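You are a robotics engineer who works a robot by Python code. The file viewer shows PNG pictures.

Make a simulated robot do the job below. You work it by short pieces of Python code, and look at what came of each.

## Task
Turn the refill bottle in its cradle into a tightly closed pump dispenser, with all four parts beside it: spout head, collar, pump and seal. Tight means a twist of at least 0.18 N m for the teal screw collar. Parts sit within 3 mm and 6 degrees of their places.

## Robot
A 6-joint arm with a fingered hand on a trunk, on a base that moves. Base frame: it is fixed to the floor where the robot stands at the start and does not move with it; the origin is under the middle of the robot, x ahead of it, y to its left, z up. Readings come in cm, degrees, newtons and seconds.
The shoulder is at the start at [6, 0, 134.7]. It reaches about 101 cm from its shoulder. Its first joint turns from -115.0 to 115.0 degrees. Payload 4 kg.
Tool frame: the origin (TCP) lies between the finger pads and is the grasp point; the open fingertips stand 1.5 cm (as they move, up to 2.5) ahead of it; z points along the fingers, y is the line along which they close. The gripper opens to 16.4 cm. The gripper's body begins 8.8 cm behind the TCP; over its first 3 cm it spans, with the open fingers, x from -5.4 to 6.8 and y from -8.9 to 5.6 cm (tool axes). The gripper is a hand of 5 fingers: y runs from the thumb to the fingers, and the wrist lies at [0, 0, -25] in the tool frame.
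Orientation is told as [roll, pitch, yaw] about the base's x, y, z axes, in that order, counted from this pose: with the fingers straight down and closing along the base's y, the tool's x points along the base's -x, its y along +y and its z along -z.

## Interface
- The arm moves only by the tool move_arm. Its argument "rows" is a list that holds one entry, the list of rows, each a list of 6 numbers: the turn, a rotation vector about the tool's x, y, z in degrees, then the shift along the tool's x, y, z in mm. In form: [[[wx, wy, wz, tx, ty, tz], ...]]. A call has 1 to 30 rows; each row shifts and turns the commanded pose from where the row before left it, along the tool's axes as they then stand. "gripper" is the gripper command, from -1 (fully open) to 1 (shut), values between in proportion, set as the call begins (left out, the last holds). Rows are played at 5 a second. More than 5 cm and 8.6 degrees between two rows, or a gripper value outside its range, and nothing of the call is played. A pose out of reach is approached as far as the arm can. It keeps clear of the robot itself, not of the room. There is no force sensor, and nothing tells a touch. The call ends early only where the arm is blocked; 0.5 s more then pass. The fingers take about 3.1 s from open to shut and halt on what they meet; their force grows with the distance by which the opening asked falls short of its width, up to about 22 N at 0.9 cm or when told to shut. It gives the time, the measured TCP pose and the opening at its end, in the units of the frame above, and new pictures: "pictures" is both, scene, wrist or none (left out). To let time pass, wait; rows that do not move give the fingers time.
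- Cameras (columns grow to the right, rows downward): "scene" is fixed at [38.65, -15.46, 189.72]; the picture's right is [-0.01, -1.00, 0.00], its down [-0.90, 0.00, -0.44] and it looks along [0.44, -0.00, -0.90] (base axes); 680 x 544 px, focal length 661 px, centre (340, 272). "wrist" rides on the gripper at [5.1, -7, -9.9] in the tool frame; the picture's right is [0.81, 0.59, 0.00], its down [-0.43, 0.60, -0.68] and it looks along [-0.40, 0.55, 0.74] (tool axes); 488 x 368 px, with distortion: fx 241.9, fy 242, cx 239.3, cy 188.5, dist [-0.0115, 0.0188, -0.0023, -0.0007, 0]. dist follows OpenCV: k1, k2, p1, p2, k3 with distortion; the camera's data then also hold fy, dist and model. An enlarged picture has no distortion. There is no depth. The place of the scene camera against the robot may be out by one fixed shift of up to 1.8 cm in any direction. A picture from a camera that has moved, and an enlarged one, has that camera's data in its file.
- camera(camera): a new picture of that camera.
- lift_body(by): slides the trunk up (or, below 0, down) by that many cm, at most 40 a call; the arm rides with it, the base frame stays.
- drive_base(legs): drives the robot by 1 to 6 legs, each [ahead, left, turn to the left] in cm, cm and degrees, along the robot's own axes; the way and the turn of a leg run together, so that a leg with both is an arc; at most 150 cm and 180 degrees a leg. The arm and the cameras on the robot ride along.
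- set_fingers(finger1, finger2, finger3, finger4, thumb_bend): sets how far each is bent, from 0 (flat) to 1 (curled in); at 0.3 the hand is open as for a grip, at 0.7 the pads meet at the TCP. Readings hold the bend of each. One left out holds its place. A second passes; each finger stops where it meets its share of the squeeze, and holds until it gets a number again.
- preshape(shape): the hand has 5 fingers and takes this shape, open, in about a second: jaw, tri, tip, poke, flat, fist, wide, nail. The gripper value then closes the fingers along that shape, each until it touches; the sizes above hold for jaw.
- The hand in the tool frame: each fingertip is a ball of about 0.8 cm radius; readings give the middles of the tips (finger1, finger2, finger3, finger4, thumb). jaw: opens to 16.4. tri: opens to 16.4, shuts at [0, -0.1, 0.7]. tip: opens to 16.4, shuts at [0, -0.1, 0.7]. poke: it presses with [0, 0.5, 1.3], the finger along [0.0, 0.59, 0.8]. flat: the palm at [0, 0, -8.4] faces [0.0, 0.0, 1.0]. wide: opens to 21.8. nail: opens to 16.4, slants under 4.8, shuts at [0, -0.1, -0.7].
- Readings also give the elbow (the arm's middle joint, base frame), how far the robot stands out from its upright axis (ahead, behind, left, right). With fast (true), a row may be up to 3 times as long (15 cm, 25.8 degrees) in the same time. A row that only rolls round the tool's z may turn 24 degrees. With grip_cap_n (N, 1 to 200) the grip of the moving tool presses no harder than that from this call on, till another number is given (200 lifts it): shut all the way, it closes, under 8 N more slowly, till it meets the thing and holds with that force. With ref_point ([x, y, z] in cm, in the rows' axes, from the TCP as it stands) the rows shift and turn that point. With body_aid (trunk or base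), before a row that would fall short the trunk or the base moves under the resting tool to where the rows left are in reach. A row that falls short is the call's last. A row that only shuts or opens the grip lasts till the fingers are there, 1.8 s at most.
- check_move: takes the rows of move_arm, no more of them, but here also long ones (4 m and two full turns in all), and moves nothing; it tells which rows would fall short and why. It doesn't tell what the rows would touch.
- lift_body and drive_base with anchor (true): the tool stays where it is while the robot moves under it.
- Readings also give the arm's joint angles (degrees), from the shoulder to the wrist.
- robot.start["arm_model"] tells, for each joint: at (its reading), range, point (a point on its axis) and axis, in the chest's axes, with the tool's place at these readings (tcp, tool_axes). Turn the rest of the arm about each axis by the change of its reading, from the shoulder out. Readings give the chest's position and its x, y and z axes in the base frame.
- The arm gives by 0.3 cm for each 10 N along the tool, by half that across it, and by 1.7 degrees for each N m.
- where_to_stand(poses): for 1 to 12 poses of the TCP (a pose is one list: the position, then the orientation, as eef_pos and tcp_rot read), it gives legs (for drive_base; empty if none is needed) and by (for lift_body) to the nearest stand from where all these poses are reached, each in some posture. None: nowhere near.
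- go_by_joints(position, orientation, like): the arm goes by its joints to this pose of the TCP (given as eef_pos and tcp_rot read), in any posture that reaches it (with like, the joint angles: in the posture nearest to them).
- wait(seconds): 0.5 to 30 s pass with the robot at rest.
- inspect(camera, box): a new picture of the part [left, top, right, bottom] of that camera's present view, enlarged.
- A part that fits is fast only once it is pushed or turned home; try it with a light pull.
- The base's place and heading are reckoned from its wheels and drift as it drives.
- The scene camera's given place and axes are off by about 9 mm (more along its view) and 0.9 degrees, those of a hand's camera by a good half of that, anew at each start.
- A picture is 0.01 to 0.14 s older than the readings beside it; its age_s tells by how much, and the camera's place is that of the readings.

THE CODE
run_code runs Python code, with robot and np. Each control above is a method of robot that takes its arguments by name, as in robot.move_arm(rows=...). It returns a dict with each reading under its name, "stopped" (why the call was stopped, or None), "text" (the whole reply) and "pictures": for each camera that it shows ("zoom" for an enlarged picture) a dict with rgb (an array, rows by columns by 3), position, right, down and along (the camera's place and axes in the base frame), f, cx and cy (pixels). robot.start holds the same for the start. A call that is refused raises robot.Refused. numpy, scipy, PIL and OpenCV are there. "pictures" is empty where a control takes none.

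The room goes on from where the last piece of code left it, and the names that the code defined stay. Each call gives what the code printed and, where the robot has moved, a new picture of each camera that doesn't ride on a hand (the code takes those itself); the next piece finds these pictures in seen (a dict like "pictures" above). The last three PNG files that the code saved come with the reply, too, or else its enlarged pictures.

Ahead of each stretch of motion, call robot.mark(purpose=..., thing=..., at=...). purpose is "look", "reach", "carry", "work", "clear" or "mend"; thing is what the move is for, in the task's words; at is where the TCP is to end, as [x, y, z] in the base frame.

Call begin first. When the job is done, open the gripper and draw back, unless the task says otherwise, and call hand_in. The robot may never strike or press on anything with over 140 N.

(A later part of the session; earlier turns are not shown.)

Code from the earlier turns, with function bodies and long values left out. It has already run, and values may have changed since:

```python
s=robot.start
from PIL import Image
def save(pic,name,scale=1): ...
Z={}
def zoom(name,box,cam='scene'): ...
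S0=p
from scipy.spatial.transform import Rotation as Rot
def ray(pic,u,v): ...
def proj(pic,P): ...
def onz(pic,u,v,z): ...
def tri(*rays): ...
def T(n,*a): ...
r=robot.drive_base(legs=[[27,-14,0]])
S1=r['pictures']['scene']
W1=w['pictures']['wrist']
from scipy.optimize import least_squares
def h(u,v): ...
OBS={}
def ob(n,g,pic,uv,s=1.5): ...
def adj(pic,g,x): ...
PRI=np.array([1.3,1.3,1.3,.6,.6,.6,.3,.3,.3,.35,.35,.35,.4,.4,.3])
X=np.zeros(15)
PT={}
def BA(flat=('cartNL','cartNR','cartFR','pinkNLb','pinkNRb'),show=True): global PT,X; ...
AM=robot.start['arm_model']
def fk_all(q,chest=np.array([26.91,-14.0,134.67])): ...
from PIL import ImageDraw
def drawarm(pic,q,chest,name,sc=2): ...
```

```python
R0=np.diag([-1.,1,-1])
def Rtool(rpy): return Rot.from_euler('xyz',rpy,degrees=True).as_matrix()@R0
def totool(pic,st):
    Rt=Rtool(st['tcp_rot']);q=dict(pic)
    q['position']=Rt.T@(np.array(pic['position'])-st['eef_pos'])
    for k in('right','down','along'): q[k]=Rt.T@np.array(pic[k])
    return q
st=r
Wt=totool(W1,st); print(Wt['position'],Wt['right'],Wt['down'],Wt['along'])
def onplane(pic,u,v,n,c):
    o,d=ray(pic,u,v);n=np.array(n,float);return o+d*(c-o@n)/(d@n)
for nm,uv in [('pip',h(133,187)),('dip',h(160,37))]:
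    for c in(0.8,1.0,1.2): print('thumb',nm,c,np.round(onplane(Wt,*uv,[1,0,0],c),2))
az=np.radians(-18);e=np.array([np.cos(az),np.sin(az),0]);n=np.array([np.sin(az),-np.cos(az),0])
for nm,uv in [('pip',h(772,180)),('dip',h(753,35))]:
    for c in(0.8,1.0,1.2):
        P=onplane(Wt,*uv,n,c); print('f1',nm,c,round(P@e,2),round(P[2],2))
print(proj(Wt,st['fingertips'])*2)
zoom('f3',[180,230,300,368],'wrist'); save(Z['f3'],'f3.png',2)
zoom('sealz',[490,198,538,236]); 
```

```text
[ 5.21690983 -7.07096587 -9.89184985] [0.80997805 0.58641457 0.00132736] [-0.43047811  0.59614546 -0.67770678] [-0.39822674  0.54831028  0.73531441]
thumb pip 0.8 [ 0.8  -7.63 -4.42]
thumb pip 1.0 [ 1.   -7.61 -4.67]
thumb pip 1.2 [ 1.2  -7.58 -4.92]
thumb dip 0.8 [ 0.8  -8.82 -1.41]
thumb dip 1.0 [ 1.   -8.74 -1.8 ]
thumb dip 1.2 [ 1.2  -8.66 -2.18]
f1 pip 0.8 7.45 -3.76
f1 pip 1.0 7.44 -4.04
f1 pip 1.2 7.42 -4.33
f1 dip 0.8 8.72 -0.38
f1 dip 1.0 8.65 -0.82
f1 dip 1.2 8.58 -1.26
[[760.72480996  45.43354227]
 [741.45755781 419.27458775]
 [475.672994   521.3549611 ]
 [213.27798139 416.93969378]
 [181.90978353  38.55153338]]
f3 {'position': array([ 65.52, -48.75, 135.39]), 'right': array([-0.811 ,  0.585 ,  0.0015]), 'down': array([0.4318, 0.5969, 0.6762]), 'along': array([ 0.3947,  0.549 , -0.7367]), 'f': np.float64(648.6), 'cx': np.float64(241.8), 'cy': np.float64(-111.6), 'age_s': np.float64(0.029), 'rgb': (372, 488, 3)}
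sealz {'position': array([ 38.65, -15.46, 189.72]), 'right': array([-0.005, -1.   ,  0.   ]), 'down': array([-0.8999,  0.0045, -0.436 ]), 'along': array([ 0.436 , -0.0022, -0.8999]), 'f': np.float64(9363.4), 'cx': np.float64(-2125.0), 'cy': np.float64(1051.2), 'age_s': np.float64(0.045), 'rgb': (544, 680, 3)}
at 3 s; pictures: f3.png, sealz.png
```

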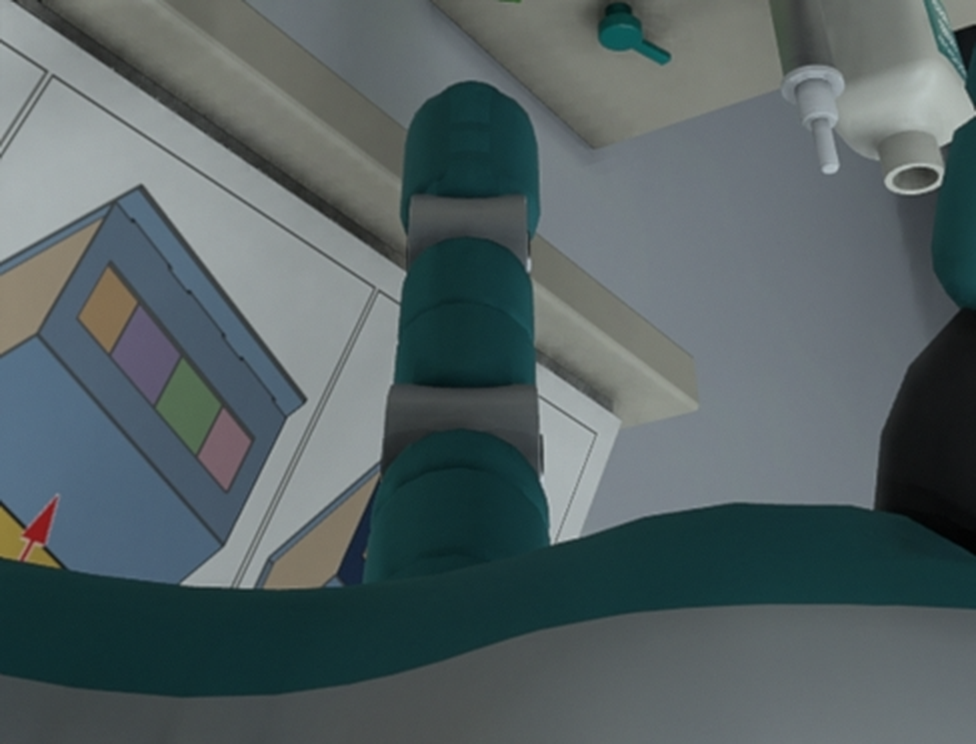

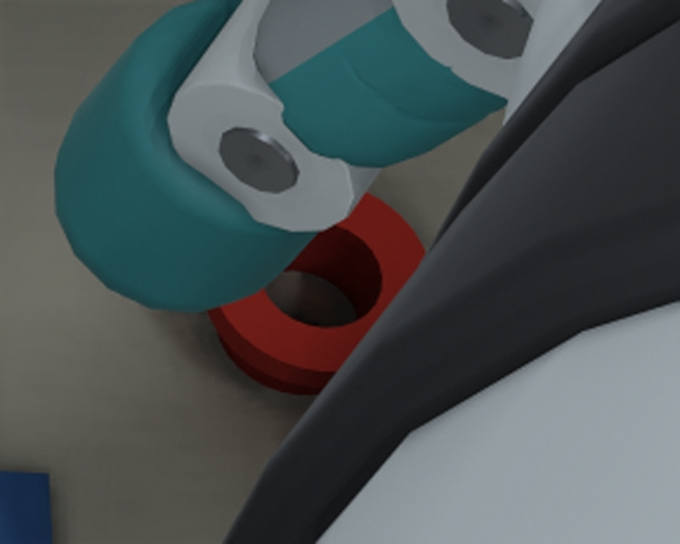

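```python
robot.mark(purpose='reach',thing='seal',at=[70.7,-41.7,105.5])
st=robot.lift_body(by=-20); print(st['text'])
w=robot.camera(camera='wrist'); W2=w['pictures']['wrist']; save(W2,'w.png',2)
```

```text
time: 5.7
eef_pos: [70.48, -41.69, 105.55]
tcp_rot: [0.0, 0.1, 0.1]
grip_width: 16.39
shape: jaw
bend: [0.3, 0.3, 0.3, 0.3, 0.3]
fingertips: [[8.43, -2.81, 0.65], [5.3, 7.35, 0.7], [-5.33, 7.27, 0.67], [-8.47, -2.77, 0.67], [-0.02, -9.02, 0.74]]
joint angles: [36.6, 10.9, 0.0, 110.9, -0.1, 58.2, -126.6]
elbow: [41.37, -19.97, 148.77]
trunk travel left (down, up): [-67.5, 31.5]
robot x, y, heading: [26.35, -13.8, 0.2]
stands out: [53.4, 33.1, 31.8, 37.9]
chest position: [26.81, -13.91, 114.74]
chest axes: [[1.0, 0.003, -0.0008], [-0.003, 1.0, 0.0001], [0.0008, -0.0001, 1.0]]
at 6 s; pictures: scene, w.png
```

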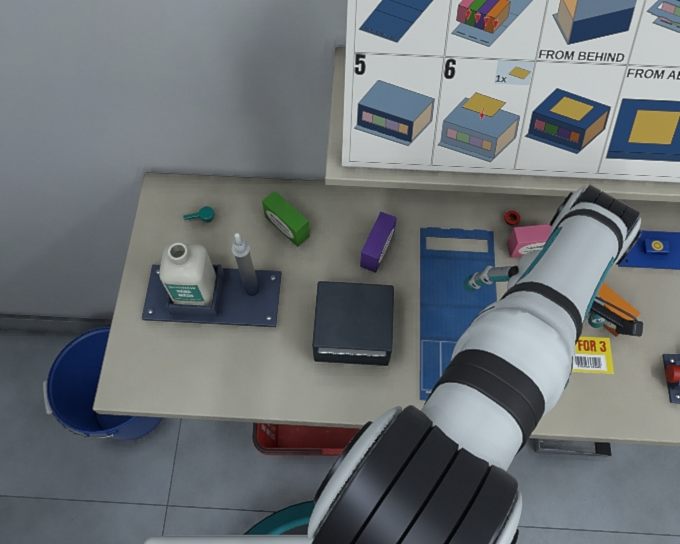

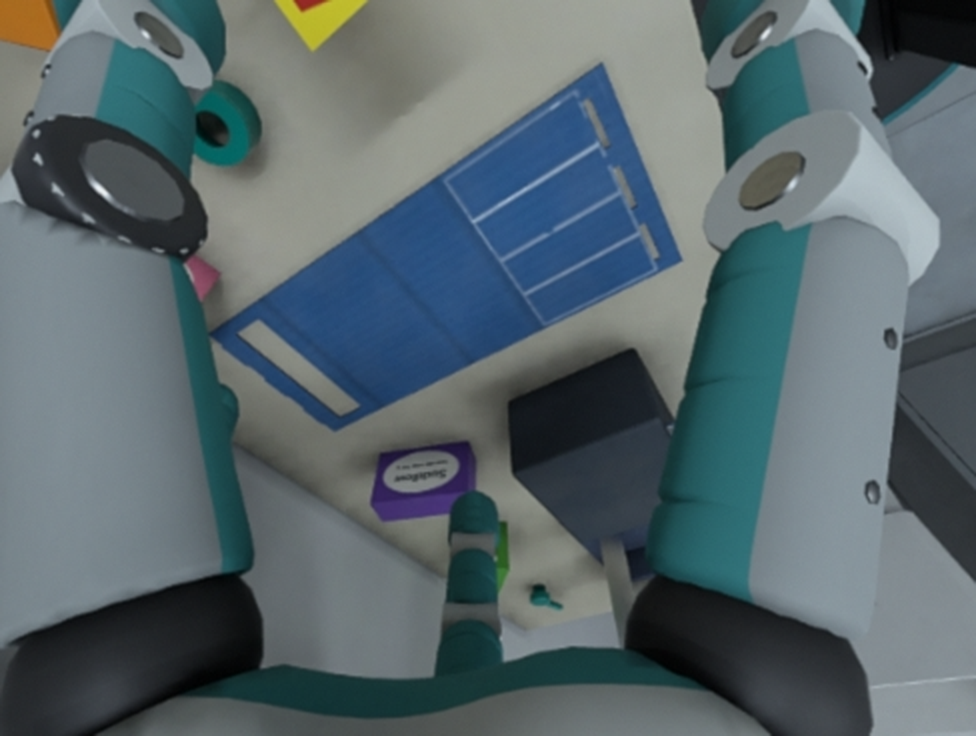

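```python
zoom('w2a',[95,20,350,220],'wrist'); zoom('w2b',[170,200,320,320],'wrist'); zoom('s2',[440,170,680,362])
for n in ['w2a','w2b']: save(Z[n],n+'.png',2)
S2=Z['s2']; st2=st
```

```text
w2a {'position': array([ 65.62, -48.75, 115.54]), 'right': array([-0.8105,  0.5857,  0.0013]), 'down': array([0.432 , 0.5962, 0.6767]), 'along': array([ 0.3956,  0.549 , -0.7363]), 'f': np.float64(451.6), 'cx': np.float64(275.1), 'cy': np.float64(313.1), 'age_s': np.float64(0.044), 'rgb': (372, 488, 3)}
w2b {'position': array([ 65.62, -48.75, 115.54]), 'right': array([-0.8105,  0.5857,  0.0013]), 'down': array([0.432 , 0.5962, 0.6767]), 'along': array([ 0.3956,  0.549 , -0.7363]), 'f': np.float64(746.0), 'cx': np.float64(226.1), 'cy': np.float64(-35.5), 'age_s': np.float64(0.044), 'rgb': (372, 488, 3)}
s2 {'position': array([ 38.65, -15.46, 189.72]), 'right': array([-0.005, -1.   ,  0.   ]), 'down': array([-0.8999,  0.0045, -0.436 ]), 'along': array([ 0.436 , -0.0022, -0.8999]), 'f': np.float64(1872.7), 'cx': np.float64(-283.3), 'cy': np.float64(289.0), 'age_s': np.float64(0.026), 'rgb': (544, 680, 3)}
at 6 s; pictures: s2.png, w2a.png, w2b.png
```

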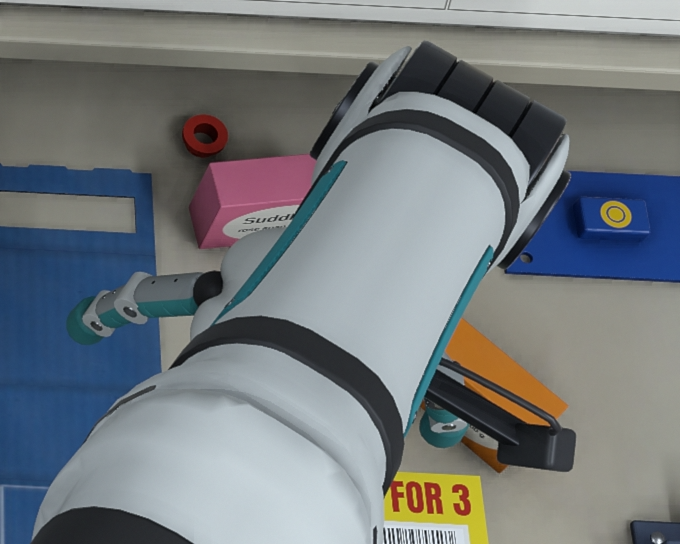

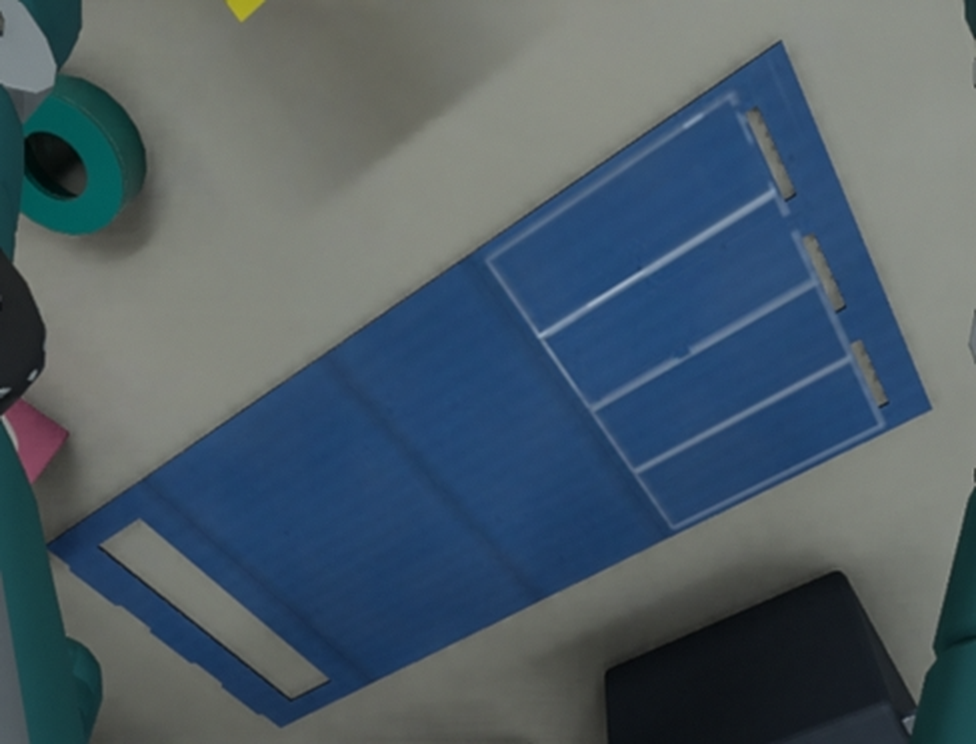

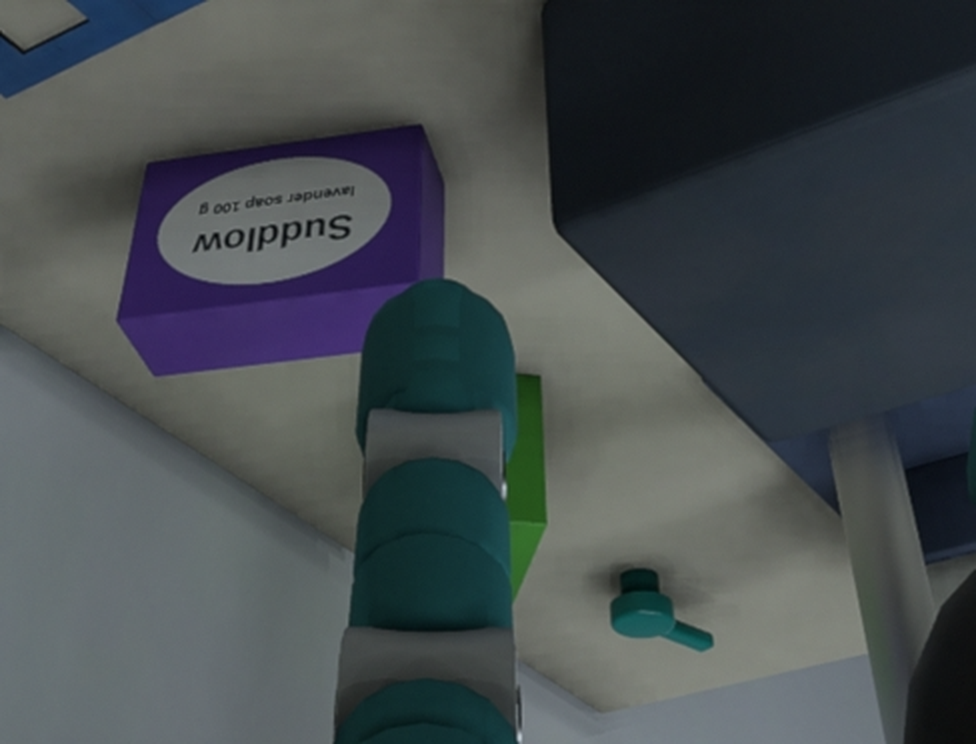

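```python
for n,k,uv in [('cartNL','w2a',h(932,408)),('cartNR','w2a',h(781,41)),('cartFR','w2a',h(47,546)),('pinkNLb','w2a',h(70,434)),('spout','w2b',h(642,623)),
  ('cartFL','w2a',h(281,727)),('cartFL','w1c',h(283,702)),('winFL','w2a',h(291,700)),('winFL','w1c',h(294,669)),('winFR','w2a',h(99,547)),('winFR','w1a',h(544,637)),('winNR','w2a',h(141,518)),('winNR','w1a',h(595,600))]:
    ob(n,'w',Z[k],uv)
ob('winFR','s',Z['c'],(106,361)); ob('winNR','s',Z['c'],(108,436))
# fingertip of finger2 seen by the scene camera ties the two frames
FLAT=['cartNL','cartNR','cartFR','cartFL','winFL','winFR','winNR','pinkNLb','pinkNRb']
VN={}
def vkey(pic): return tuple(np.round(np.r_[pic['position'],pic['along']],3))
def adjv(pic,g,x=None,vn=None):
    x=X if x is None else x; vn=VN if vn is None else vn
    q=adj(pic,g,x)
    if g!='s' and vkey(pic) in vn:
        d=vn[vkey(pic)];Rm=Rot.from_rotvec(np.radians(d[3:])).as_matrix()
        q['position']=q['position']+d[:3]
        for k in('right','down','along'): q[k]=Rm@q[k]
    return q
def pj(pic,P):
    c=np.atleast_2d(P)-pic['position']; z=c@pic['along']
    if pic.get('dist') is not None: return proj(pic,P)
    return np.stack([pic['cx']+pic['f']*(c@pic['right'])/z,pic['cy']+pic['f']*(c@pic['down'])/z],1)
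TOOLOBS=[]  # (pic in tool frame, point in tool frame, u, v, sigma)
def BA(show=True,only=None):
    global X,PT,VN,ZT
    names=[n for n in OBS if len(OBS[n])>1]
    keys=sorted({vkey(o[1]) for n in names for o in OBS[n] if o[0]!='s'})
    P0=[tri(*[ray(adjv(pic,g),u,v) for g,pic,u,v,s in OBS[n]])[0] for n in names]
    nv=len(keys);SV=np.array([.07]*3+[.07]*3)
    def res(y):
        x=y[:15];V=y[16:16+6*nv].reshape(-1,6);vn=dict(zip(keys,V));P=y[16+6*nv:].reshape(-1,3);r=[x/PRI,(V/SV).ravel()];cache={}
        for n,Pn in zip(names,P):
            for g,pic,u,v,s in OBS[n]:
                if id(pic) not in cache: cache[id(pic)]=adjv(pic,g,x,vn)
                r.append((pj(cache[id(pic)],Pn)[0]-[u,v])/s)
            if n in FLAT: r.append([(Pn[2]-y[15])/0.07])
        for pic,Pt,u,v,s in TOOLOBS: r.append((pj(adj(pic,'w',x),np.array(Pt))[0]-[u,v])/s)
        return np.concatenate(r)
    o=least_squares(res,np.r_[X,87.3,np.ravel([VN.get(k,np.zeros(6)) for k in keys]),np.ravel(P0)],loss='soft_l1',max_nfev=25)
    X=o.x[:15];VN=dict(zip(keys,o.x[16:16+6*nv].reshape(-1,6)));PT=dict(zip(names,o.x[16+6*nv:].reshape(-1,3)));ZT=o.x[15]
    sd=np.sqrt(np.diag(np.linalg.inv(o.jac.T@o.jac)))
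    if show:
        print('X',np.round(X,2),'\nsd',np.round(sd[:15],2),'table',round(ZT,2),round(sd[15],2),'cost',round(o.cost,1))
        for i,n in enumerate(names):
            if only is None or n in only: print(n,np.round(PT[n],2),np.round(sd[16+6*nv+3*i:19+6*nv+3*i],2),[np.round(pj(adjv(pic,g),PT[n])[0]-[u,v],1).tolist() for g,pic,u,v,s in OBS[n]])
for n in OBS: OBS[n]=[(g,pic,u,v,1.0) for g,pic,u,v,s in OBS[n]]
BA()
Sa=adjv(S2,'s'); print('finger2 tip predicted in s2',pj(Sa,np.array(st['eef_pos'])+np.array(st['fingertips'])@Rtool(st['tcp_rot']).T))
```

```text
X [-0.66 -0.43 -1.1  -0.25  0.08 -0.46 -0.01  0.06 -0.01 -0.24 -0.6   0.    0.13 -0.33  0.21] 
sd [0.51 0.59 0.51 0.25 0.3  0.36 0.29 0.3  0.3  0.25 0.35 0.28 0.21 0.28 0.16] table 87.85 0.4 cost 8.8
cartNL [ 64.39 -28.67  87.83] [0.38 0.37 0.41] [[-0.1, 0.0], [-0.4, -0.1], [0.3, 0.2], [0.2, 0.1]]
cartNR [ 63.72 -41.39  87.85] [0.35 0.35 0.41] [[-0.1, 0.1], [-0.4, -0.2], [0.2, 0.1]]
cartFR [ 94.28 -43.05  87.84] [0.42 0.41 0.41] [[-0.1, 0.4], [-0.4, 0.4], [-0.6, 0.2]]
pinkFL [ 91.99 -45.11  93.16] [0.4  0.39 0.43] [[-0.0, 0.2], [-0.3, 0.2]]
pinkNL [ 89.16 -45.46  93.1 ] [0.39 0.38 0.42] [[0.0, -0.1], [0.1, -0.1]]
pinkNLb [ 89.08 -45.45  87.84] [0.39 0.39 0.41] [[0.3, -0.2], [0.5, 0.4], [0.2, -0.4]]
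pinkNRb [ 90.01 -53.78  87.84] [0.39 0.4  0.41] [[0.1, -0.1], [0.3, -0.0]]
collar [ 80.71 -50.72  89.68] [0.37 0.37 0.44] [[0.0, 0.1], [-0.1, 0.1]]
seal [ 96.55 -46.41  88.82] [0.43 0.42 0.45] [[0.0, -0.1], [0.2, -0.1]]
shelfT [ 83.36 -14.36 120.55] [0.41 0.42 0.36] [[-0.0, 0.1], [-0.3, 0.3]]
shelfB [ 83.35 -14.44 119.19] [0.41 0.42 0.37] [[-0.0, 0.3], [-0.8, 0.6]]
board [ 84.66 -16.35 121.23] [0.41 0.41 0.36] [[0.1, -0.3], [1.3, -0.7]]
neck [ 81.96   7.27 103.58] [0.53 0.5  0.45] [[-0.0, -0.0], [-0.1, 0.2], [0.1, -0.3]]
tip [ 82.63  -1.76 107.22] [0.48 0.46 0.41] [[0.1, -0.1], [0.4, 0.1], [0.1, -0.2]]
scNR [77.74 -4.69 88.47] [0.49 0.45 0.48] [[-0.0, 0.4], [-0.2, 0.4], [-0.5, -0.0]]
scFR [84.83 -5.09 88.58] [0.51 0.46 0.49] [[0.0, -0.2], [0.1, -0.2], [0.4, -0.2]]
scNL [78.71 14.62 88.6 ] [0.59 0.54 0.54] [[0.1, 0.0], [0.2, -0.3], [-0.2, 0.7]]
spout [96.81  6.87 89.56] [0.6  0.53 0.5 ] [[0.1, 0.0], [-0.1, 1.2], [0.1, -0.4]]
cartFL [ 94.91 -30.36  87.85] [0.46 0.44 0.41] [[0.1, 0.1], [-0.2, -0.1]]
winFL [ 93.11 -31.4   87.85] [0.45 0.43 0.41] [[0.1, -0.1], [-0.1, 0.1]]
winFR [ 92.56 -41.86  87.88] [0.41 0.4  0.41] [[-0.1, -0.4], [-0.2, -0.5], [-0.4, -0.1]]
winNR [ 90.15 -41.7   87.85] [0.4  0.39 0.41] [[0.1, 0.3], [0.1, -0.7], [-0.1, -0.2]]
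finger2 tip predicted in s2 [[332.09735852 606.41586157]
 [104.68612637 541.05032906]
 [ 86.94174845 333.10209506]
 [282.79743932 276.06663482]
 [435.75115773 435.29165519]]
at 6 s; pictures: none, as the robot has not moved
```

```python
def ik(P,R,chest,q0):
    q0=np.array(q0,float); idx=[0,1,3,4,5,6]
    def res(y):
        q=q0.copy();q[idx]=y;p,Rt,_,_=fk_all(q,chest)
        return np.r_[p-P,np.degrees(Rot.from_matrix(Rt@R.T).as_rotvec())*.5]
    o=least_squares(res,q0[idx]);q=q0.copy();q[idx]=o.x
    return q,np.abs(o.fun).max()
def lean(phi,th,aM):
    phi,th,aM=np.radians([phi,th,aM])
    z=-np.array([np.sin(th)*np.cos(phi),np.sin(th)*np.sin(phi),np.cos(th)])
    m=np.array([np.cos(th)*np.cos(phi),np.cos(th)*np.sin(phi),-np.sin(th)]);n=np.cross(z,m)
    x=np.cos(aM)*m-np.sin(aM)*n; return np.stack([x,np.cross(z,x),z],1)
AZ=np.radians([-18,54,126,198,-90])
def finger_pts(i,r,z=0.7):
    b=np.array([4.6,-9.2]);t=np.array([r,z]);L=np.linalg.norm(t-b);u=(t-b)/L;n=np.array([u[1],-u[0]])
    bow=np.sqrt(max(5.35**2-(L/2)**2,0.05))*.9
    pl=[b,b+u*L*.5+n*bow,b+u*L*.81+n*bow*.55,t];out=[]
    for a,c in zip(pl[:-1],pl[1:]):
        for s in np.linspace(0,1,5): p=a+(c-a)*s; out.append([p[0]*np.cos(AZ[i]),p[0]*np.sin(AZ[i]),p[1],0.95 if p[1]<0 else .82])
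    return np.array(out)
def hand_spheres(rs,zs=(.7,)*5):
    S=[finger_pts(i,r,z) for i,(r,z) in enumerate(zip(rs,zs))]
    for a in np.arange(0,360,30):
        for z in(-10,-12.5): S.append([[4.4*np.cos(np.radians(a)),4.4*np.sin(np.radians(a)),z,1.3]])
    S.append([[5.4,-7.4,-10.5,2.0],[5.8,-8,-13,1.5],[4,-5.5,-14,1.5],[0,0,-15,4.5],[0,0,-20,4.2]])
    return np.concatenate(S)
def arm_spheres(q,chest):
    p,Rt,pts,axs=fk_all(q,chest);e,wr=pts[3],pts[5];u=(e-wr)/np.linalg.norm(e-wr)
    S=[np.r_[wr+axs[5]*s,4.0] for s in(-3.5,0,3.5)]+[np.r_[wr+u*s,np.interp(s,[0,10,15,25,40],[4,4.2,5,5,6.5])] for s in np.arange(2,41,2)]
    return np.array(S)
def box(c0,c1,depth,z0,z1):
    c0=np.array(c0[:2],float);c1=np.array(c1[:2],float);u=(c1-c0);L=np.linalg.norm(u);u/=L;n=np.array([-u[1],u[0]])
    return dict(c=np.r_[(c0+c1)/2+n*depth/2,(z0+z1)/2],R=np.array([[u[0],n[0],0],[u[1],n[1],0],[0,0,1]]),h=np.array([L/2,abs(depth)/2,(z1-z0)/2]))
def bdist(b,S):
    d=np.abs((S[:,:3]-b['c'])@b['R'])-b['h']
    return (np.linalg.norm(np.maximum(d,0),axis=1)+np.minimum(d.max(1),0)-S[:,3]).min()
Sa0=adjv(S0,'s')
shR=onz(Sa0,680,195,120.55);wallL=onz(Sa0,146,172,ZT);wallM=onz(Sa0,325,179.5,ZT);print(shR,wallL,wallM)
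dirT=(shR-PT['shelfT']);dirT[2]=0;dirT/=np.linalg.norm(dirT);print(dirT)
OB=dict(shelf=box(PT['shelfT'],PT['shelfT']+dirT*80,25,119.2,135),
 wall=box(wallM-dirT*80,wallM+dirT*80,10,0,200),
 pink=box(PT['pinkNLb'],PT['pinkNRb'],2.9,ZT,93.15),
 table=box([62,40],[55,-90],50,ZT-3,ZT))
for nm,a,b_,dep,zt in [('purple',(361,252),(380,212),2.9,93.15),('black',(318,282),(393,284),-12,96.5),('orange',(582,292),(622,325),2.9,93.15),('green',(262,202),(296,232),2.9,93.15)]:
    A=onz(Sa0,*a,zt);B=onz(Sa0,*b_,zt); OB[nm]=box(A,B,dep if nm!='purple' else -dep,ZT,zt); print(nm,A,B,OB[nm]['c'])
def clear(P,R,chest,q0,HS):
    q,e=ik(P,R,chest,q0);S=HS.copy();S[:,:3]=S[:,:3]@R.T+P
    A=np.concatenate([S,arm_spheres(q,chest)])
    return q,e,{k:round(float(bdist(b,A)),2) for k,b in OB.items()}
seal=PT['seal'].copy()
HS=hand_spheres([2.9,-1.5,2.9,2.9,2.9],[.7,-.4,.7,.7,.7])
for phi in(90,100,110,120):
  for th in(30,38,45):
    for cz in(94.7,):
        R=lean(phi,th,54);P=np.r_[seal[:2],ZT+1.1]-R@np.array([.71*np.cos(AZ[1]),.71*np.sin(AZ[1]),.7])
        q,e,c=clear(P,R,np.array([26.81,-13.91,cz]),[20,50,0,45,0,70,-120],HS);print(phi,th,cz,np.round(q),round(e,2),{k:v for k,v in c.items() if v<6})
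```

```text
[ 81.13240388 -57.40018059 120.55      ] [106.32555233  19.0377284   87.84674141] [104.86033857 -13.55312445  87.84674141]
[-0.05163941 -0.9986658   0.        ]
purple [ 87.36094171 -19.68786673  93.15      ] [ 94.91453012 -22.96285958  93.15      ] [ 90.56094251 -22.65570498  90.49837071]
black [ 80.42217694 -12.89346644  96.5       ] [ 80.12881072 -24.3940515   96.5       ] [ 74.27744498 -18.49075589  92.17337071]
orange [ 80.38400725 -54.57018622  93.15      ] [ 74.82758592 -59.89098116  93.15      ] [ 78.60865561 -58.27785338  90.49837071]
green [96.78033483 -3.10489945 93.15      ] [91.02816776 -9.01192418 93.15      ] [94.94308262 -7.0700093  90.49837071]
90 30 94.7 [ 18.  43.   0.  62. -31.  69. -62.] 0.0 {'shelf': 0.25, 'wall': 0.7, 'pink': -0.31, 'table': 0.19}
90 38 94.7 [ 15.  42.   0.  66. -40.  67. -54.] 0.0 {'shelf': 1.25, 'wall': 0.73, 'pink': -0.25, 'table': 0.17}
90 45 94.7 [ 13.  42.   0.  69. -49.  66. -48.] 0.0 {'shelf': 2.42, 'wall': 0.75, 'pink': -0.2, 'table': 0.15}
100 30 94.7 [ 18.  39.   0.  68. -30.  61. -70.] 0.0 {'shelf': 0.13, 'wall': 1.37, 'pink': -0.86, 'table': 0.19}
100 38 94.7 [ 16.  37.   0.  74. -41.  58. -61.] 0.0 {'shelf': 1.26, 'wall': 1.48, 'pink': -0.88, 'table': 0.17}
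100 45 94.7 [ 14.  37.   0.  78. -51.  56. -52.] 0.0 {'shelf': 2.55, 'wall': 1.56, 'pink': -0.78, 'table': 0.15}
110 30 94.7 [ 19.  36.   0.  73. -28.  54. -80.] 0.0 {'shelf': 0.44, 'wall': 1.94, 'pink': -1.46, 'table': 0.19}
110 38 94.7 [ 17.  34.   0.  80. -40.  49. -69.] 0.0 {'shelf': 1.78, 'wall': 2.3, 'pink': -1.3, 'table': 0.17}
110 45 94.7 [ 15.  32.   0.  85. -52.  47. -58.] 0.0 {'shelf': 3.2, 'wall': 2.49, 'pink': -1.16, 'table': 0.15}
120 30 94.7 [ 21.  33.   0.  77. -25.  48. -91.] 0.0 {'shelf': 0.82, 'wall': 1.88, 'pink': -2.04, 'table': 0.19}
120 38 94.7 [ 19.  30.   0.  85. -38.  41. -79.] 0.0 {'shelf': 2.51, 'wall': 2.39, 'pink': -1.82, 'table': 0.17}
120 45 94.7 [ 17.  29.   0.  90. -53.  37. -65.] 0.0 {'shelf': 4.19, 'wall': 2.73, 'pink': -1.8, 'table': 0.15}
at 6 s; pictures: none, as the robot has not moved
```

```python
from scipy.spatial.transform import Slerp
def pose(s=None):
    s=s or st; return np.array(s['eef_pos'],float),Rtool(s['tcp_rot'])
def interp(way,P0=None,R0_=None,step=3.0,rstep=7.0,blend=2.0,ease=True):
    if P0 is None: P0,R0_=pose()
    Ps=[P0];Rs=[R0_]
    for w_ in way:
        Ps.append(np.array(w_[0],float));Rs.append(Rs[-1] if w_[1] is None else w_[1])
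    T_=[0]
    for i,w_ in enumerate(way):
        sp=w_[2] if len(w_)>2 else step
        rv=np.degrees(Rot.from_matrix(Rs[i].T@Rs[i+1]).as_rotvec())
        T_.append(T_[-1]+max(np.linalg.norm(Ps[i+1]-Ps[i])/sp,np.linalg.norm(rv)/rstep,1e-3))
    T_=np.array(T_);sl=Slerp(T_,Rot.from_matrix(Rs));Ps=np.array(Ps)
    n=int(np.ceil(T_[-1]));
    wts=np.ones(n+(1 if ease and n>2 else 0))
    if ease and n>2: wts[0]=wts[-1]=.5
    ts=np.minimum(np.cumsum(wts)/wts.sum()*T_[-1],T_[-1]);out=[]
    f=lambda t:np.array([np.interp(t,T_,Ps[:,k]) for k in range(3)])
    for t in ts:
        b=min(blend/2,t,T_[-1]-t)
        out.append((np.mean([f(x) for x in np.linspace(t-b,t+b,9)],0),sl(t).as_matrix()))
    return out
def torows(ps,P0=None,R0_=None):
    if P0 is None: P0,R0_=pose()
    rows=[];P,R=P0,R0_
    for Pn,Rn in ps:
        rows.append([round(float(x),3) for x in np.r_[np.degrees(Rot.from_matrix(R.T@Rn).as_rotvec()),10*R.T@(Pn-P)]]);P,R=Pn,Rn
    return rows
def audit(ps,HS,chest=None,q=None,verbose=False):
    chest=np.array(st['chest position']) if chest is None else chest; q=st['joint angles'] if q is None else q; worst={};Q=[]
    for P,R in ps:
        q,e,c=clear(P,R,chest,q,HS);Q.append(q)
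        if verbose: print(np.round(P,1),np.round(q),round(e,2),{k:v for k,v in c.items() if v<4})
        if e>.05: print('unreach',np.round(P,1),e)
        for k,v in c.items(): worst[k]=min(worst.get(k,99),v)
    Q=np.array(Q);print(len(ps),'rows; clear',{k:v for k,v in worst.items() if v<8},'qmin',np.round(Q.min(0)),'qmax',np.round(Q.max(0)),'qend',np.round(Q[-1]));return q
def brief(s):
    print({k:s[k] for k in('time','eef_pos','tcp_rot','grip_width','bend','joint angles','chest position','stopped')});print('tips',s['fingertips'])
def run(ps,**kw):
    global st
    rows=torows(ps)
    for i in range(0,len(rows),30):
        st=robot.move_arm(rows=[rows[i:i+30]],**kw)
        if st['stopped']: print('STOPPED',st['stopped']);break
    brief(st);P,R=pose();print('err',np.round(P-ps[-1][0],2),np.round(np.degrees(Rot.from_matrix(R@ps[-1][1].T).as_rotvec()),2))
def gw(width): return float(np.clip(1-2*width/16.4,-1,1))
def wpic(name='w'):
    Z[name]=robot.camera(camera='wrist')['pictures']['wrist'];save(Z[name],name+'.png',2);return Z[name]
RS=lean(91,42,54)
ps=interp([([78,-40.5,94.5],RS)])
audit(ps,hand_spheres([6]*5),verbose=True)
print(robot.check_move(rows=[torows(ps)])['text'])
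```

```text
[ 70.9 -41.6 104.9] [  35.   11.    0.  112.   -2.   55. -122.] 0.0 {}
[ 71.9 -41.5 103.5] [  32.   11.    0.  115.   -7.   49. -112.] 0.0 {}
[ 72.8 -41.3 102.1] [ 29.  11.   0. 118. -14.  43. -99.] 0.0 {}
[ 73.8 -41.2 100.7] [ 26.  12.   0. 119. -24.  39. -84.] 0.0 {}
[ 74.7 -41.   99.3] [ 23.  14.   0. 120. -35.  37. -67.] 0.0 {}
[ 75.6 -40.9  98. ] [ 20.  17.   0. 121. -46.  37. -50.] 0.0 {'shelf': 3.28}
[ 76.6 -40.7  96.6] [ 17.  21.   0. 120. -56.  40. -34.] 0.0 {'shelf': 1.5, 'table': 3.95}
[ 77.5 -40.6  95.2] [ 14.  25.   0. 119. -63.  43. -20.] 0.0 {'shelf': 0.69, 'table': 2.17}
[ 78.  -40.5  94.5] [ 12.  28.   0. 118. -66.  46. -15.] 0.0 {'shelf': 1.14, 'table': 1.3}
9 rows; clear {'shelf': 0.69, 'pink': 7.22, 'table': 1.3, 'black': 4.99} qmin [  12.   11.    0.  112.  -66.   37. -122.] qmax [ 35.  28.   0. 121.  -2.  55. -15.] qend [ 12.  28.   0. 118. -66.  46. -15.]
every row is in reach
fingertips at the last pose, as now bent (base frame): [[69.4, -39.1, 92.2], [77.9, -34.3, 88.0], [86.5, -38.8, 92.2], [83.3, -46.3, 98.9], [72.8, -46.5, 98.9]]
at 6 s; pictures: scene
```

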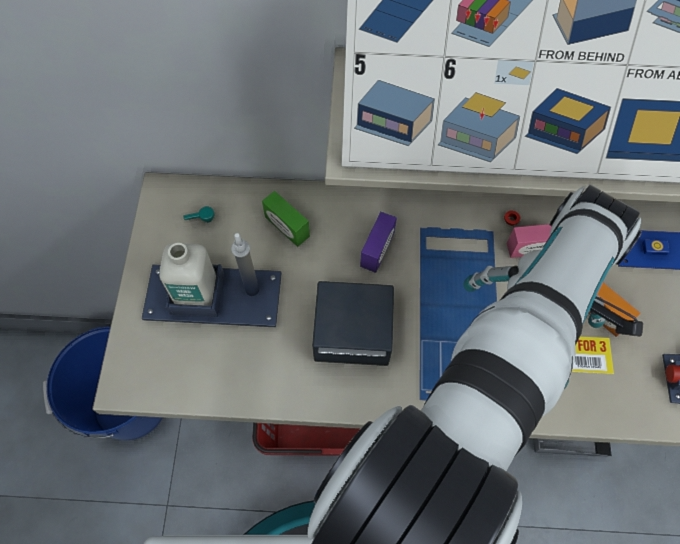

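```python
ps=interp([([74.5,-40.5,96],RS)],rstep=6)
audit(ps,hand_spheres([6]*5))
robot.mark(purpose='reach',thing='seal',at=[74.5,-40.5,96])
run(ps,gripper=gw(4.2))
wpic('w3'); zoom('s3',[380,200,600,376])
```

```text
11 rows; clear {'shelf': 2.88, 'table': 2.8, 'black': 6.16} qmin [  13.    9.    0.  112.  -67.   37. -123.] qmax [ 35.  22.   0. 125.  -2.  55. -14.] qend [ 13.  22.   0. 124. -67.  45. -14.]
{'time': 9.0, 'eef_pos': [74.58, -40.52, 96.13], 'tcp_rot': [-36.3, -23.2, -27.1], 'grip_width': 4.12, 'bend': [0.6, 0.6, 0.6, 0.6, 0.6], 'joint angles': [13.7, 21.8, 0.0, 124.5, -67.6, 44.7, -13.7], 'chest position': [26.85, -13.86, 114.74], 'stopped': None}
tips [[2.74, -0.83, 0.7], [1.69, 2.34, 0.69], [-1.76, 2.33, 0.69], [-2.69, -0.94, 0.67], [-0.03, -2.95, 0.69]]
err [ 0.08 -0.02  0.13] [-0.21  0.06  0.18]
s3 {'position': array([ 38.65, -15.46, 189.72]), 'right': array([-0.005, -1.   ,  0.   ]), 'down': array([-0.8999,  0.0045, -0.436 ]), 'along': array([ 0.436 , -0.0022, -0.8999]), 'f': np.float64(2042.9), 'cx': np.float64(-123.6), 'cy': np.float64(222.5), 'age_s': np.float64(0.021), 'rgb': (544, 680, 3)}
at 9 s; pictures: scene, w3.png, s3.png
```

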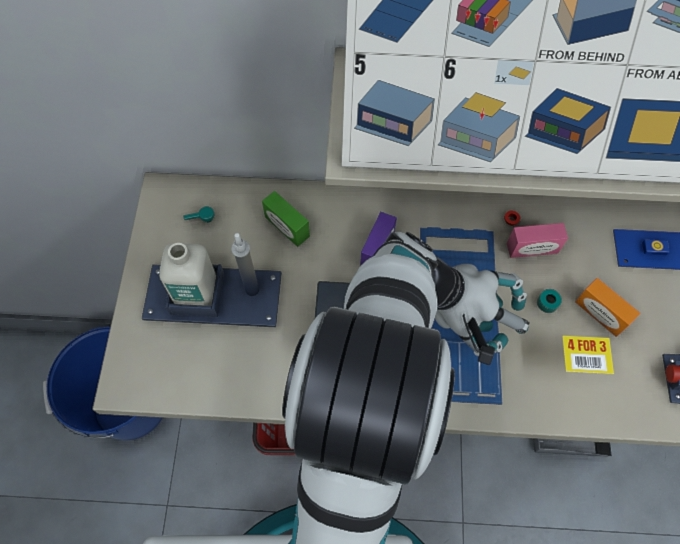

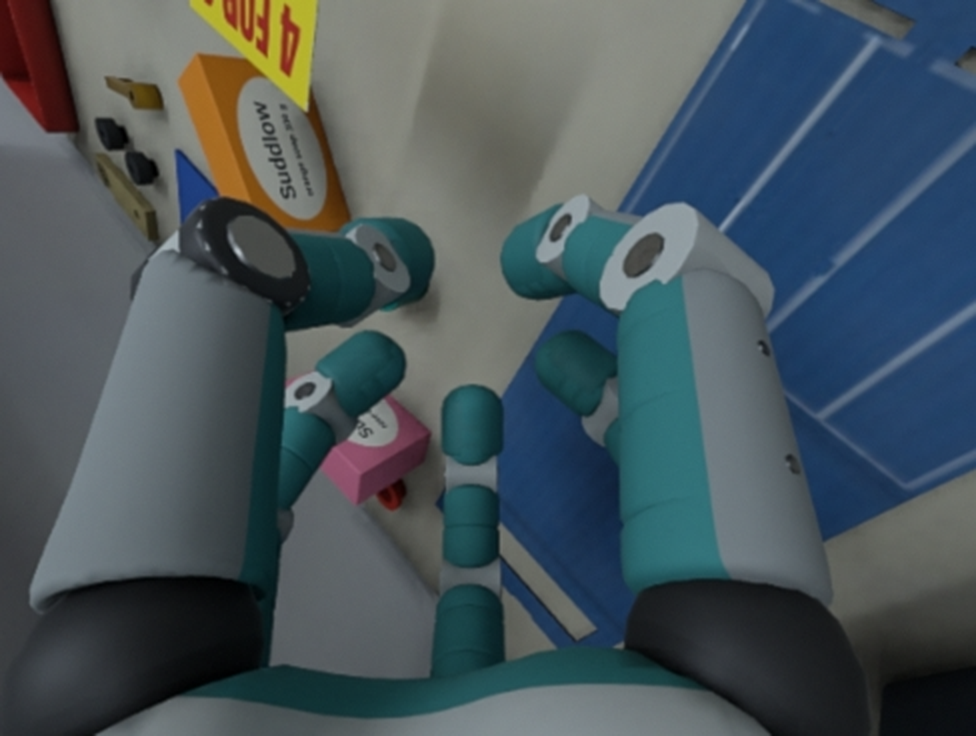

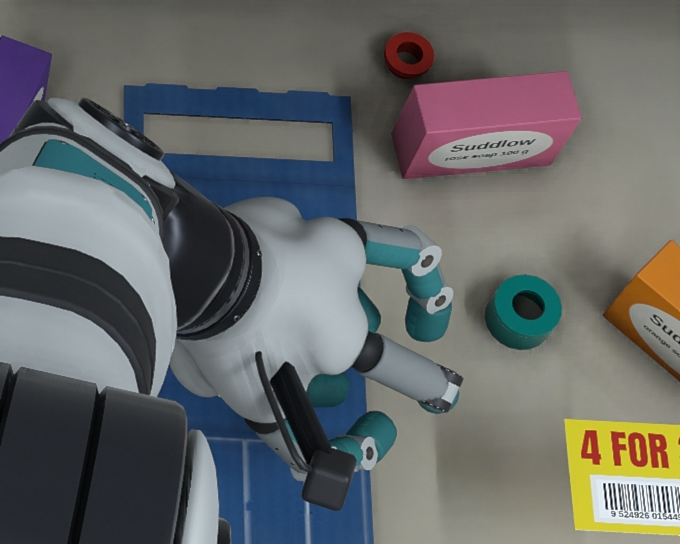

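```python
st3=st
Wt=totool(Z['w3'],st)
for nm,uv in [('pip',h(258,246)),('dip',h(385,255))]: print('thumb',nm,np.round(onplane(Wt,*uv,[1,0,0],0.9),2))
for nm,uv in [('pip',h(643,254)),('dip',h(563,225))]:
    P=onplane(Wt,*uv,n if False else np.array([np.sin(az),-np.cos(az),0]),0.85); print('f1',nm,round(P@np.array([np.cos(az),np.sin(az),0]),2),round(P[2],2))
zoom('w3a',[130,170,320,340],'wrist'); save(Z['w3a'],'w3a.png',2)
st=robot.set_fingers(finger2=1.0); brief(st)
wpic('w4')
```

```text
thumb pip [ 0.9  -6.17 -3.86]
thumb dip [ 0.9  -4.26 -1.25]
f1 pip 5.55 -3.07
f1 dip 4.32 0.04
w3a {'position': array([ 66.28, -36.03, 105.15]), 'right': array([-0.3252,  0.6968, -0.6393]), 'down': array([0.6865, 0.6389, 0.3471]), 'along': array([ 0.6504, -0.3261, -0.686 ]), 'f': np.float64(527.5), 'cx': np.float64(274.8), 'cy': np.float64(40.1), 'age_s': np.float64(0.039), 'rgb': (372, 488, 3)}
{'time': 10.3, 'eef_pos': [74.58, -40.52, 96.13], 'tcp_rot': [-36.3, -23.2, -27.1], 'grip_width': 1.89, 'bend': [0.6, 0.81, 0.6, 0.6, 0.6], 'joint angles': [13.7, 21.8, 0.0, 124.5, -67.5, 44.7, -13.7], 'chest position': [26.85, -13.86, 114.74], 'stopped': None}
tips [[2.74, -0.83, 0.7], [-0.35, -0.45, -1.31], [-1.76, 2.33, 0.69], [-2.69, -0.94, 0.67], [-0.03, -2.95, 0.69]]
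at 10 s; pictures: scene, w3a.png, w4.png
```

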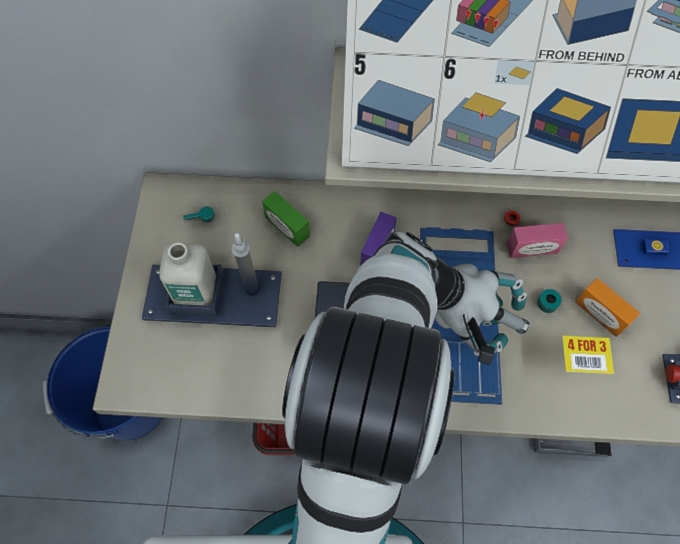

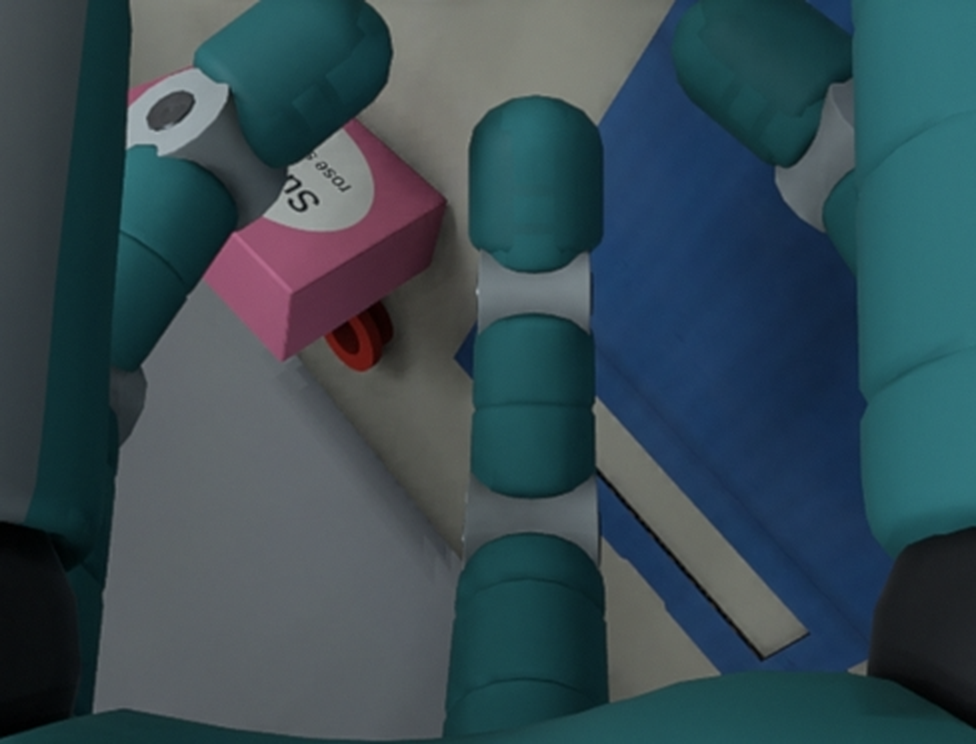

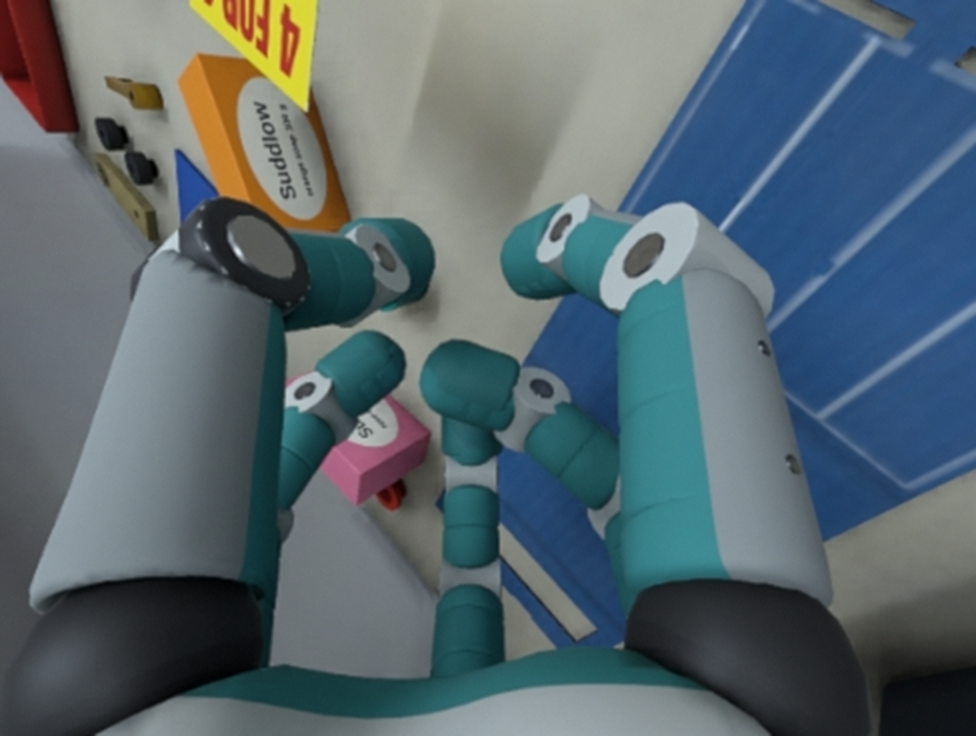

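```python
for n_,uv in [('pinkFL',h(283,362)),('pinkNL',h(290,290)),('pinkNLb',h(447,200)),('cartFR',h(455,357)),('winFL',h(763,660))]: ob(n_,'w',Z['w3a'],uv,1.0)
ob('winNL','w',Z['w3a'],h(809,634),1.);ob('winNL','w',Z['w2a'],h(330,682),1.);ob('winNL','w',Z['w1c'],h(331,649),1.);ob('winNL','s',Z['s3'],(144,155),1.);FLAT.append('winNL')
ob('cartFL','s',Z['s3'],(124,85),1.)
ob('cardFL','s',Z['col'],(419,487),1.);ob('cardFL','w',Z['w2a'],h(241,22),1.);ob('cardFL','w',Z['w3'],h(307,111),.7);FLAT.append('cardFL')
BA()
Wt=adj(totool(Z['w3'],st3),'w',X)
def fplane(i,uv,pic,off):
    e=np.array([np.cos(AZ[i]),np.sin(AZ[i]),0]);n=np.array([-e[1],e[0],0]);sg=np.sign(n@pic['position'])
    P=onplane(pic,*uv,n*sg,off);return np.round([P@e,P[2]],2)
for off in(.7,.85):
  print(off,'f4 dip',fplane(3,h(305,390),Wt,off),'f1 dip',fplane(0,h(563,225),Wt,off),'f1 pip',fplane(0,h(643,254),Wt,off+.1),'f2 dip curled',fplane(1,h(541,387),Wt,off),'th',fplane(4,h(385,255),Wt,off),fplane(4,h(258,246),Wt,off+.1))
P,R=pose();Ss=adjv(Z['s3'],'s');e=R@np.array([np.cos(AZ[3]),np.sin(AZ[3]),0]);n=R@np.array([-np.sin(AZ[3]),np.cos(AZ[3]),0]);n*=np.sign(n@(Ss['position']-P))
for uv in[(427,260),(441,299)]:
    Q=onplane(Ss,*uv,n,n@P+.8)-P;print('f4 from scene',Q@e,Q@R[:,2])
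print(pj(Ss,P+np.array(st3['fingertips'])@R.T))
print(proj(Wt,st3['fingertips'])*2+.5)
```

```text
X [-0.54 -0.54 -1.33 -0.2   0.03 -0.22  0.28  0.2  -0.14 -0.49 -0.7   0.16  0.33 -0.38  0.18] 
sd [0.52 0.54 0.53 0.22 0.28 0.3  0.26 0.36 0.15 0.23 0.28 0.23 0.21 0.27 0.16] table 88.42 0.3 cost 118.7
cartNL [ 64.31 -28.5   88.4 ] [0.36 0.27 0.31] [[0.0, 0.4], [-0.4, 0.0], [-0.0, 0.0], [0.2, 0.4]]
cartNR [ 63.62 -41.12  88.41] [0.34 0.24 0.31] [[0.2, 0.4], [-0.7, -0.2], [0.3, 0.6]]
cartFR [ 93.94 -42.85  88.41] [0.36 0.22 0.31] [[-0.3, 0.5], [-0.4, 0.3], [-0.6, 0.5], [-0.4, -0.3]]
pinkFL [ 91.68 -44.91  93.63] [0.34 0.21 0.3 ] [[-0.3, 0.1], [-0.4, 0.1], [-0.3, -0.2]]
pinkNL [ 88.84 -45.25  93.62] [0.34 0.2  0.3 ] [[0.5, 0.1], [0.1, -0.2], [0.6, 1.3]]
pinkNLb [ 88.78 -45.22  88.38] [0.35 0.21 0.31] [[0.1, -0.1], [0.6, 0.4], [0.2, -0.1], [-0.7, -0.2]]
pinkNRb [ 89.65 -53.47  88.41] [0.35 0.21 0.31] [[0.3, -0.1], [0.5, 0.2]]
collar [ 80.46 -50.43  90.18] [0.34 0.21 0.34] [[0.1, 0.2], [-0.2, 0.3]]
seal [ 96.17 -46.2   89.38] [0.38 0.22 0.36] [[0.0, -0.1], [0.3, -0.2]]
shelfT [ 83.13 -14.45 120.98] [0.36 0.3  0.32] [[-0.0, 0.1], [-0.4, 0.3]]
shelfB [ 83.12 -14.53 119.63] [0.36 0.3  0.33] [[-0.0, 0.3], [-0.9, 0.6]]
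board [ 84.42 -16.43 121.65] [0.36 0.3  0.33] [[0.1, -0.3], [1.3, -0.7]]
neck [ 81.81   7.02 104.25] [0.44 0.4  0.38] [[-0.0, -0.0], [-0.1, 0.1], [0.1, -0.2]]
tip [ 82.45  -1.94 107.82] [0.4  0.35 0.35] [[0.1, -0.1], [0.5, 0.0], [0.1, -0.1]]
scNR [77.62 -4.77 89.21] [0.42 0.35 0.4 ] [[-0.1, 0.4], [-0.3, 0.4], [-0.5, 0.0]]
scFR [84.64 -5.19 89.33] [0.42 0.35 0.4 ] [[0.0, -0.3], [0.1, -0.2], [0.4, -0.2]]
scNL [78.63 14.35 89.43] [0.49 0.46 0.45] [[0.0, 0.0], [0.1, -0.4], [-0.1, 0.8]]
spout [96.55  6.63 90.34] [0.48 0.41 0.42] [[0.1, 0.0], [-0.1, 1.0], [0.2, -0.4]]
cartFL [ 94.67 -30.21  88.41] [0.38 0.26 0.31] [[0.1, 0.4], [-0.3, 0.1], [0.1, 0.2]]
winFL [ 92.84 -31.23  88.41] [0.38 0.25 0.31] [[0.4, 0.1], [0.2, 0.3], [-0.3, -0.1]]
winFR [ 92.23 -41.67  88.45] [0.36 0.22 0.31] [[-0.2, -0.2], [-0.2, -0.6], [-0.4, -0.0]]
winNR [ 89.84 -41.5   88.42] [0.35 0.22 0.31] [[0.0, 0.5], [0.1, -0.8], [-0.1, -0.1]]
winNL [ 90.47 -31.1   88.43] [0.37 0.24 0.31] [[0.3, 0.1], [0.5, -0.5], [0.5, -1.1], [0.2, -3.7]]
cardFL [ 72.14 -49.43  95.57] [0.32 0.19 0.29] [[-0.3, -0.3], [-0.2, -0.7], [0.6, -0.1]]
0.7 f4 dip [ 4.65 -0.58] f1 dip [ 4.34 -0.39] f1 pip [ 5.62 -3.62] f2 dip curled [ 1.59 -1.43] th [ 3.91 -1.  ] [ 5.96 -3.84]
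0.85 f4 dip [ 4.49 -0.77] f1 dip [ 4.44 -0.75] f1 pip [ 5.68 -3.86] f2 dip curled [ 1.51 -1.6 ] th [ 4.  -1.3] [ 5.98 -4.05]
f4 from scene 5.870258086123548 -3.8748733377175815
f4 from scene 4.6306975149123835 -0.8679751763881078
[[374.08774199 428.89938883]
 [332.10230938 386.77343508]
 [361.37861944 323.58079032]
 [422.53441373 327.54816035]
 [433.59468429 391.89960081]]
[[540.44729415 267.2052866 ]
 [566.49870027 362.82942219]
 [473.01361188 409.712113  ]
 [381.10427052 361.49606076]
 [401.03990922 264.81450372]]
at 10 s; pictures: none, as the robot has not moved
```

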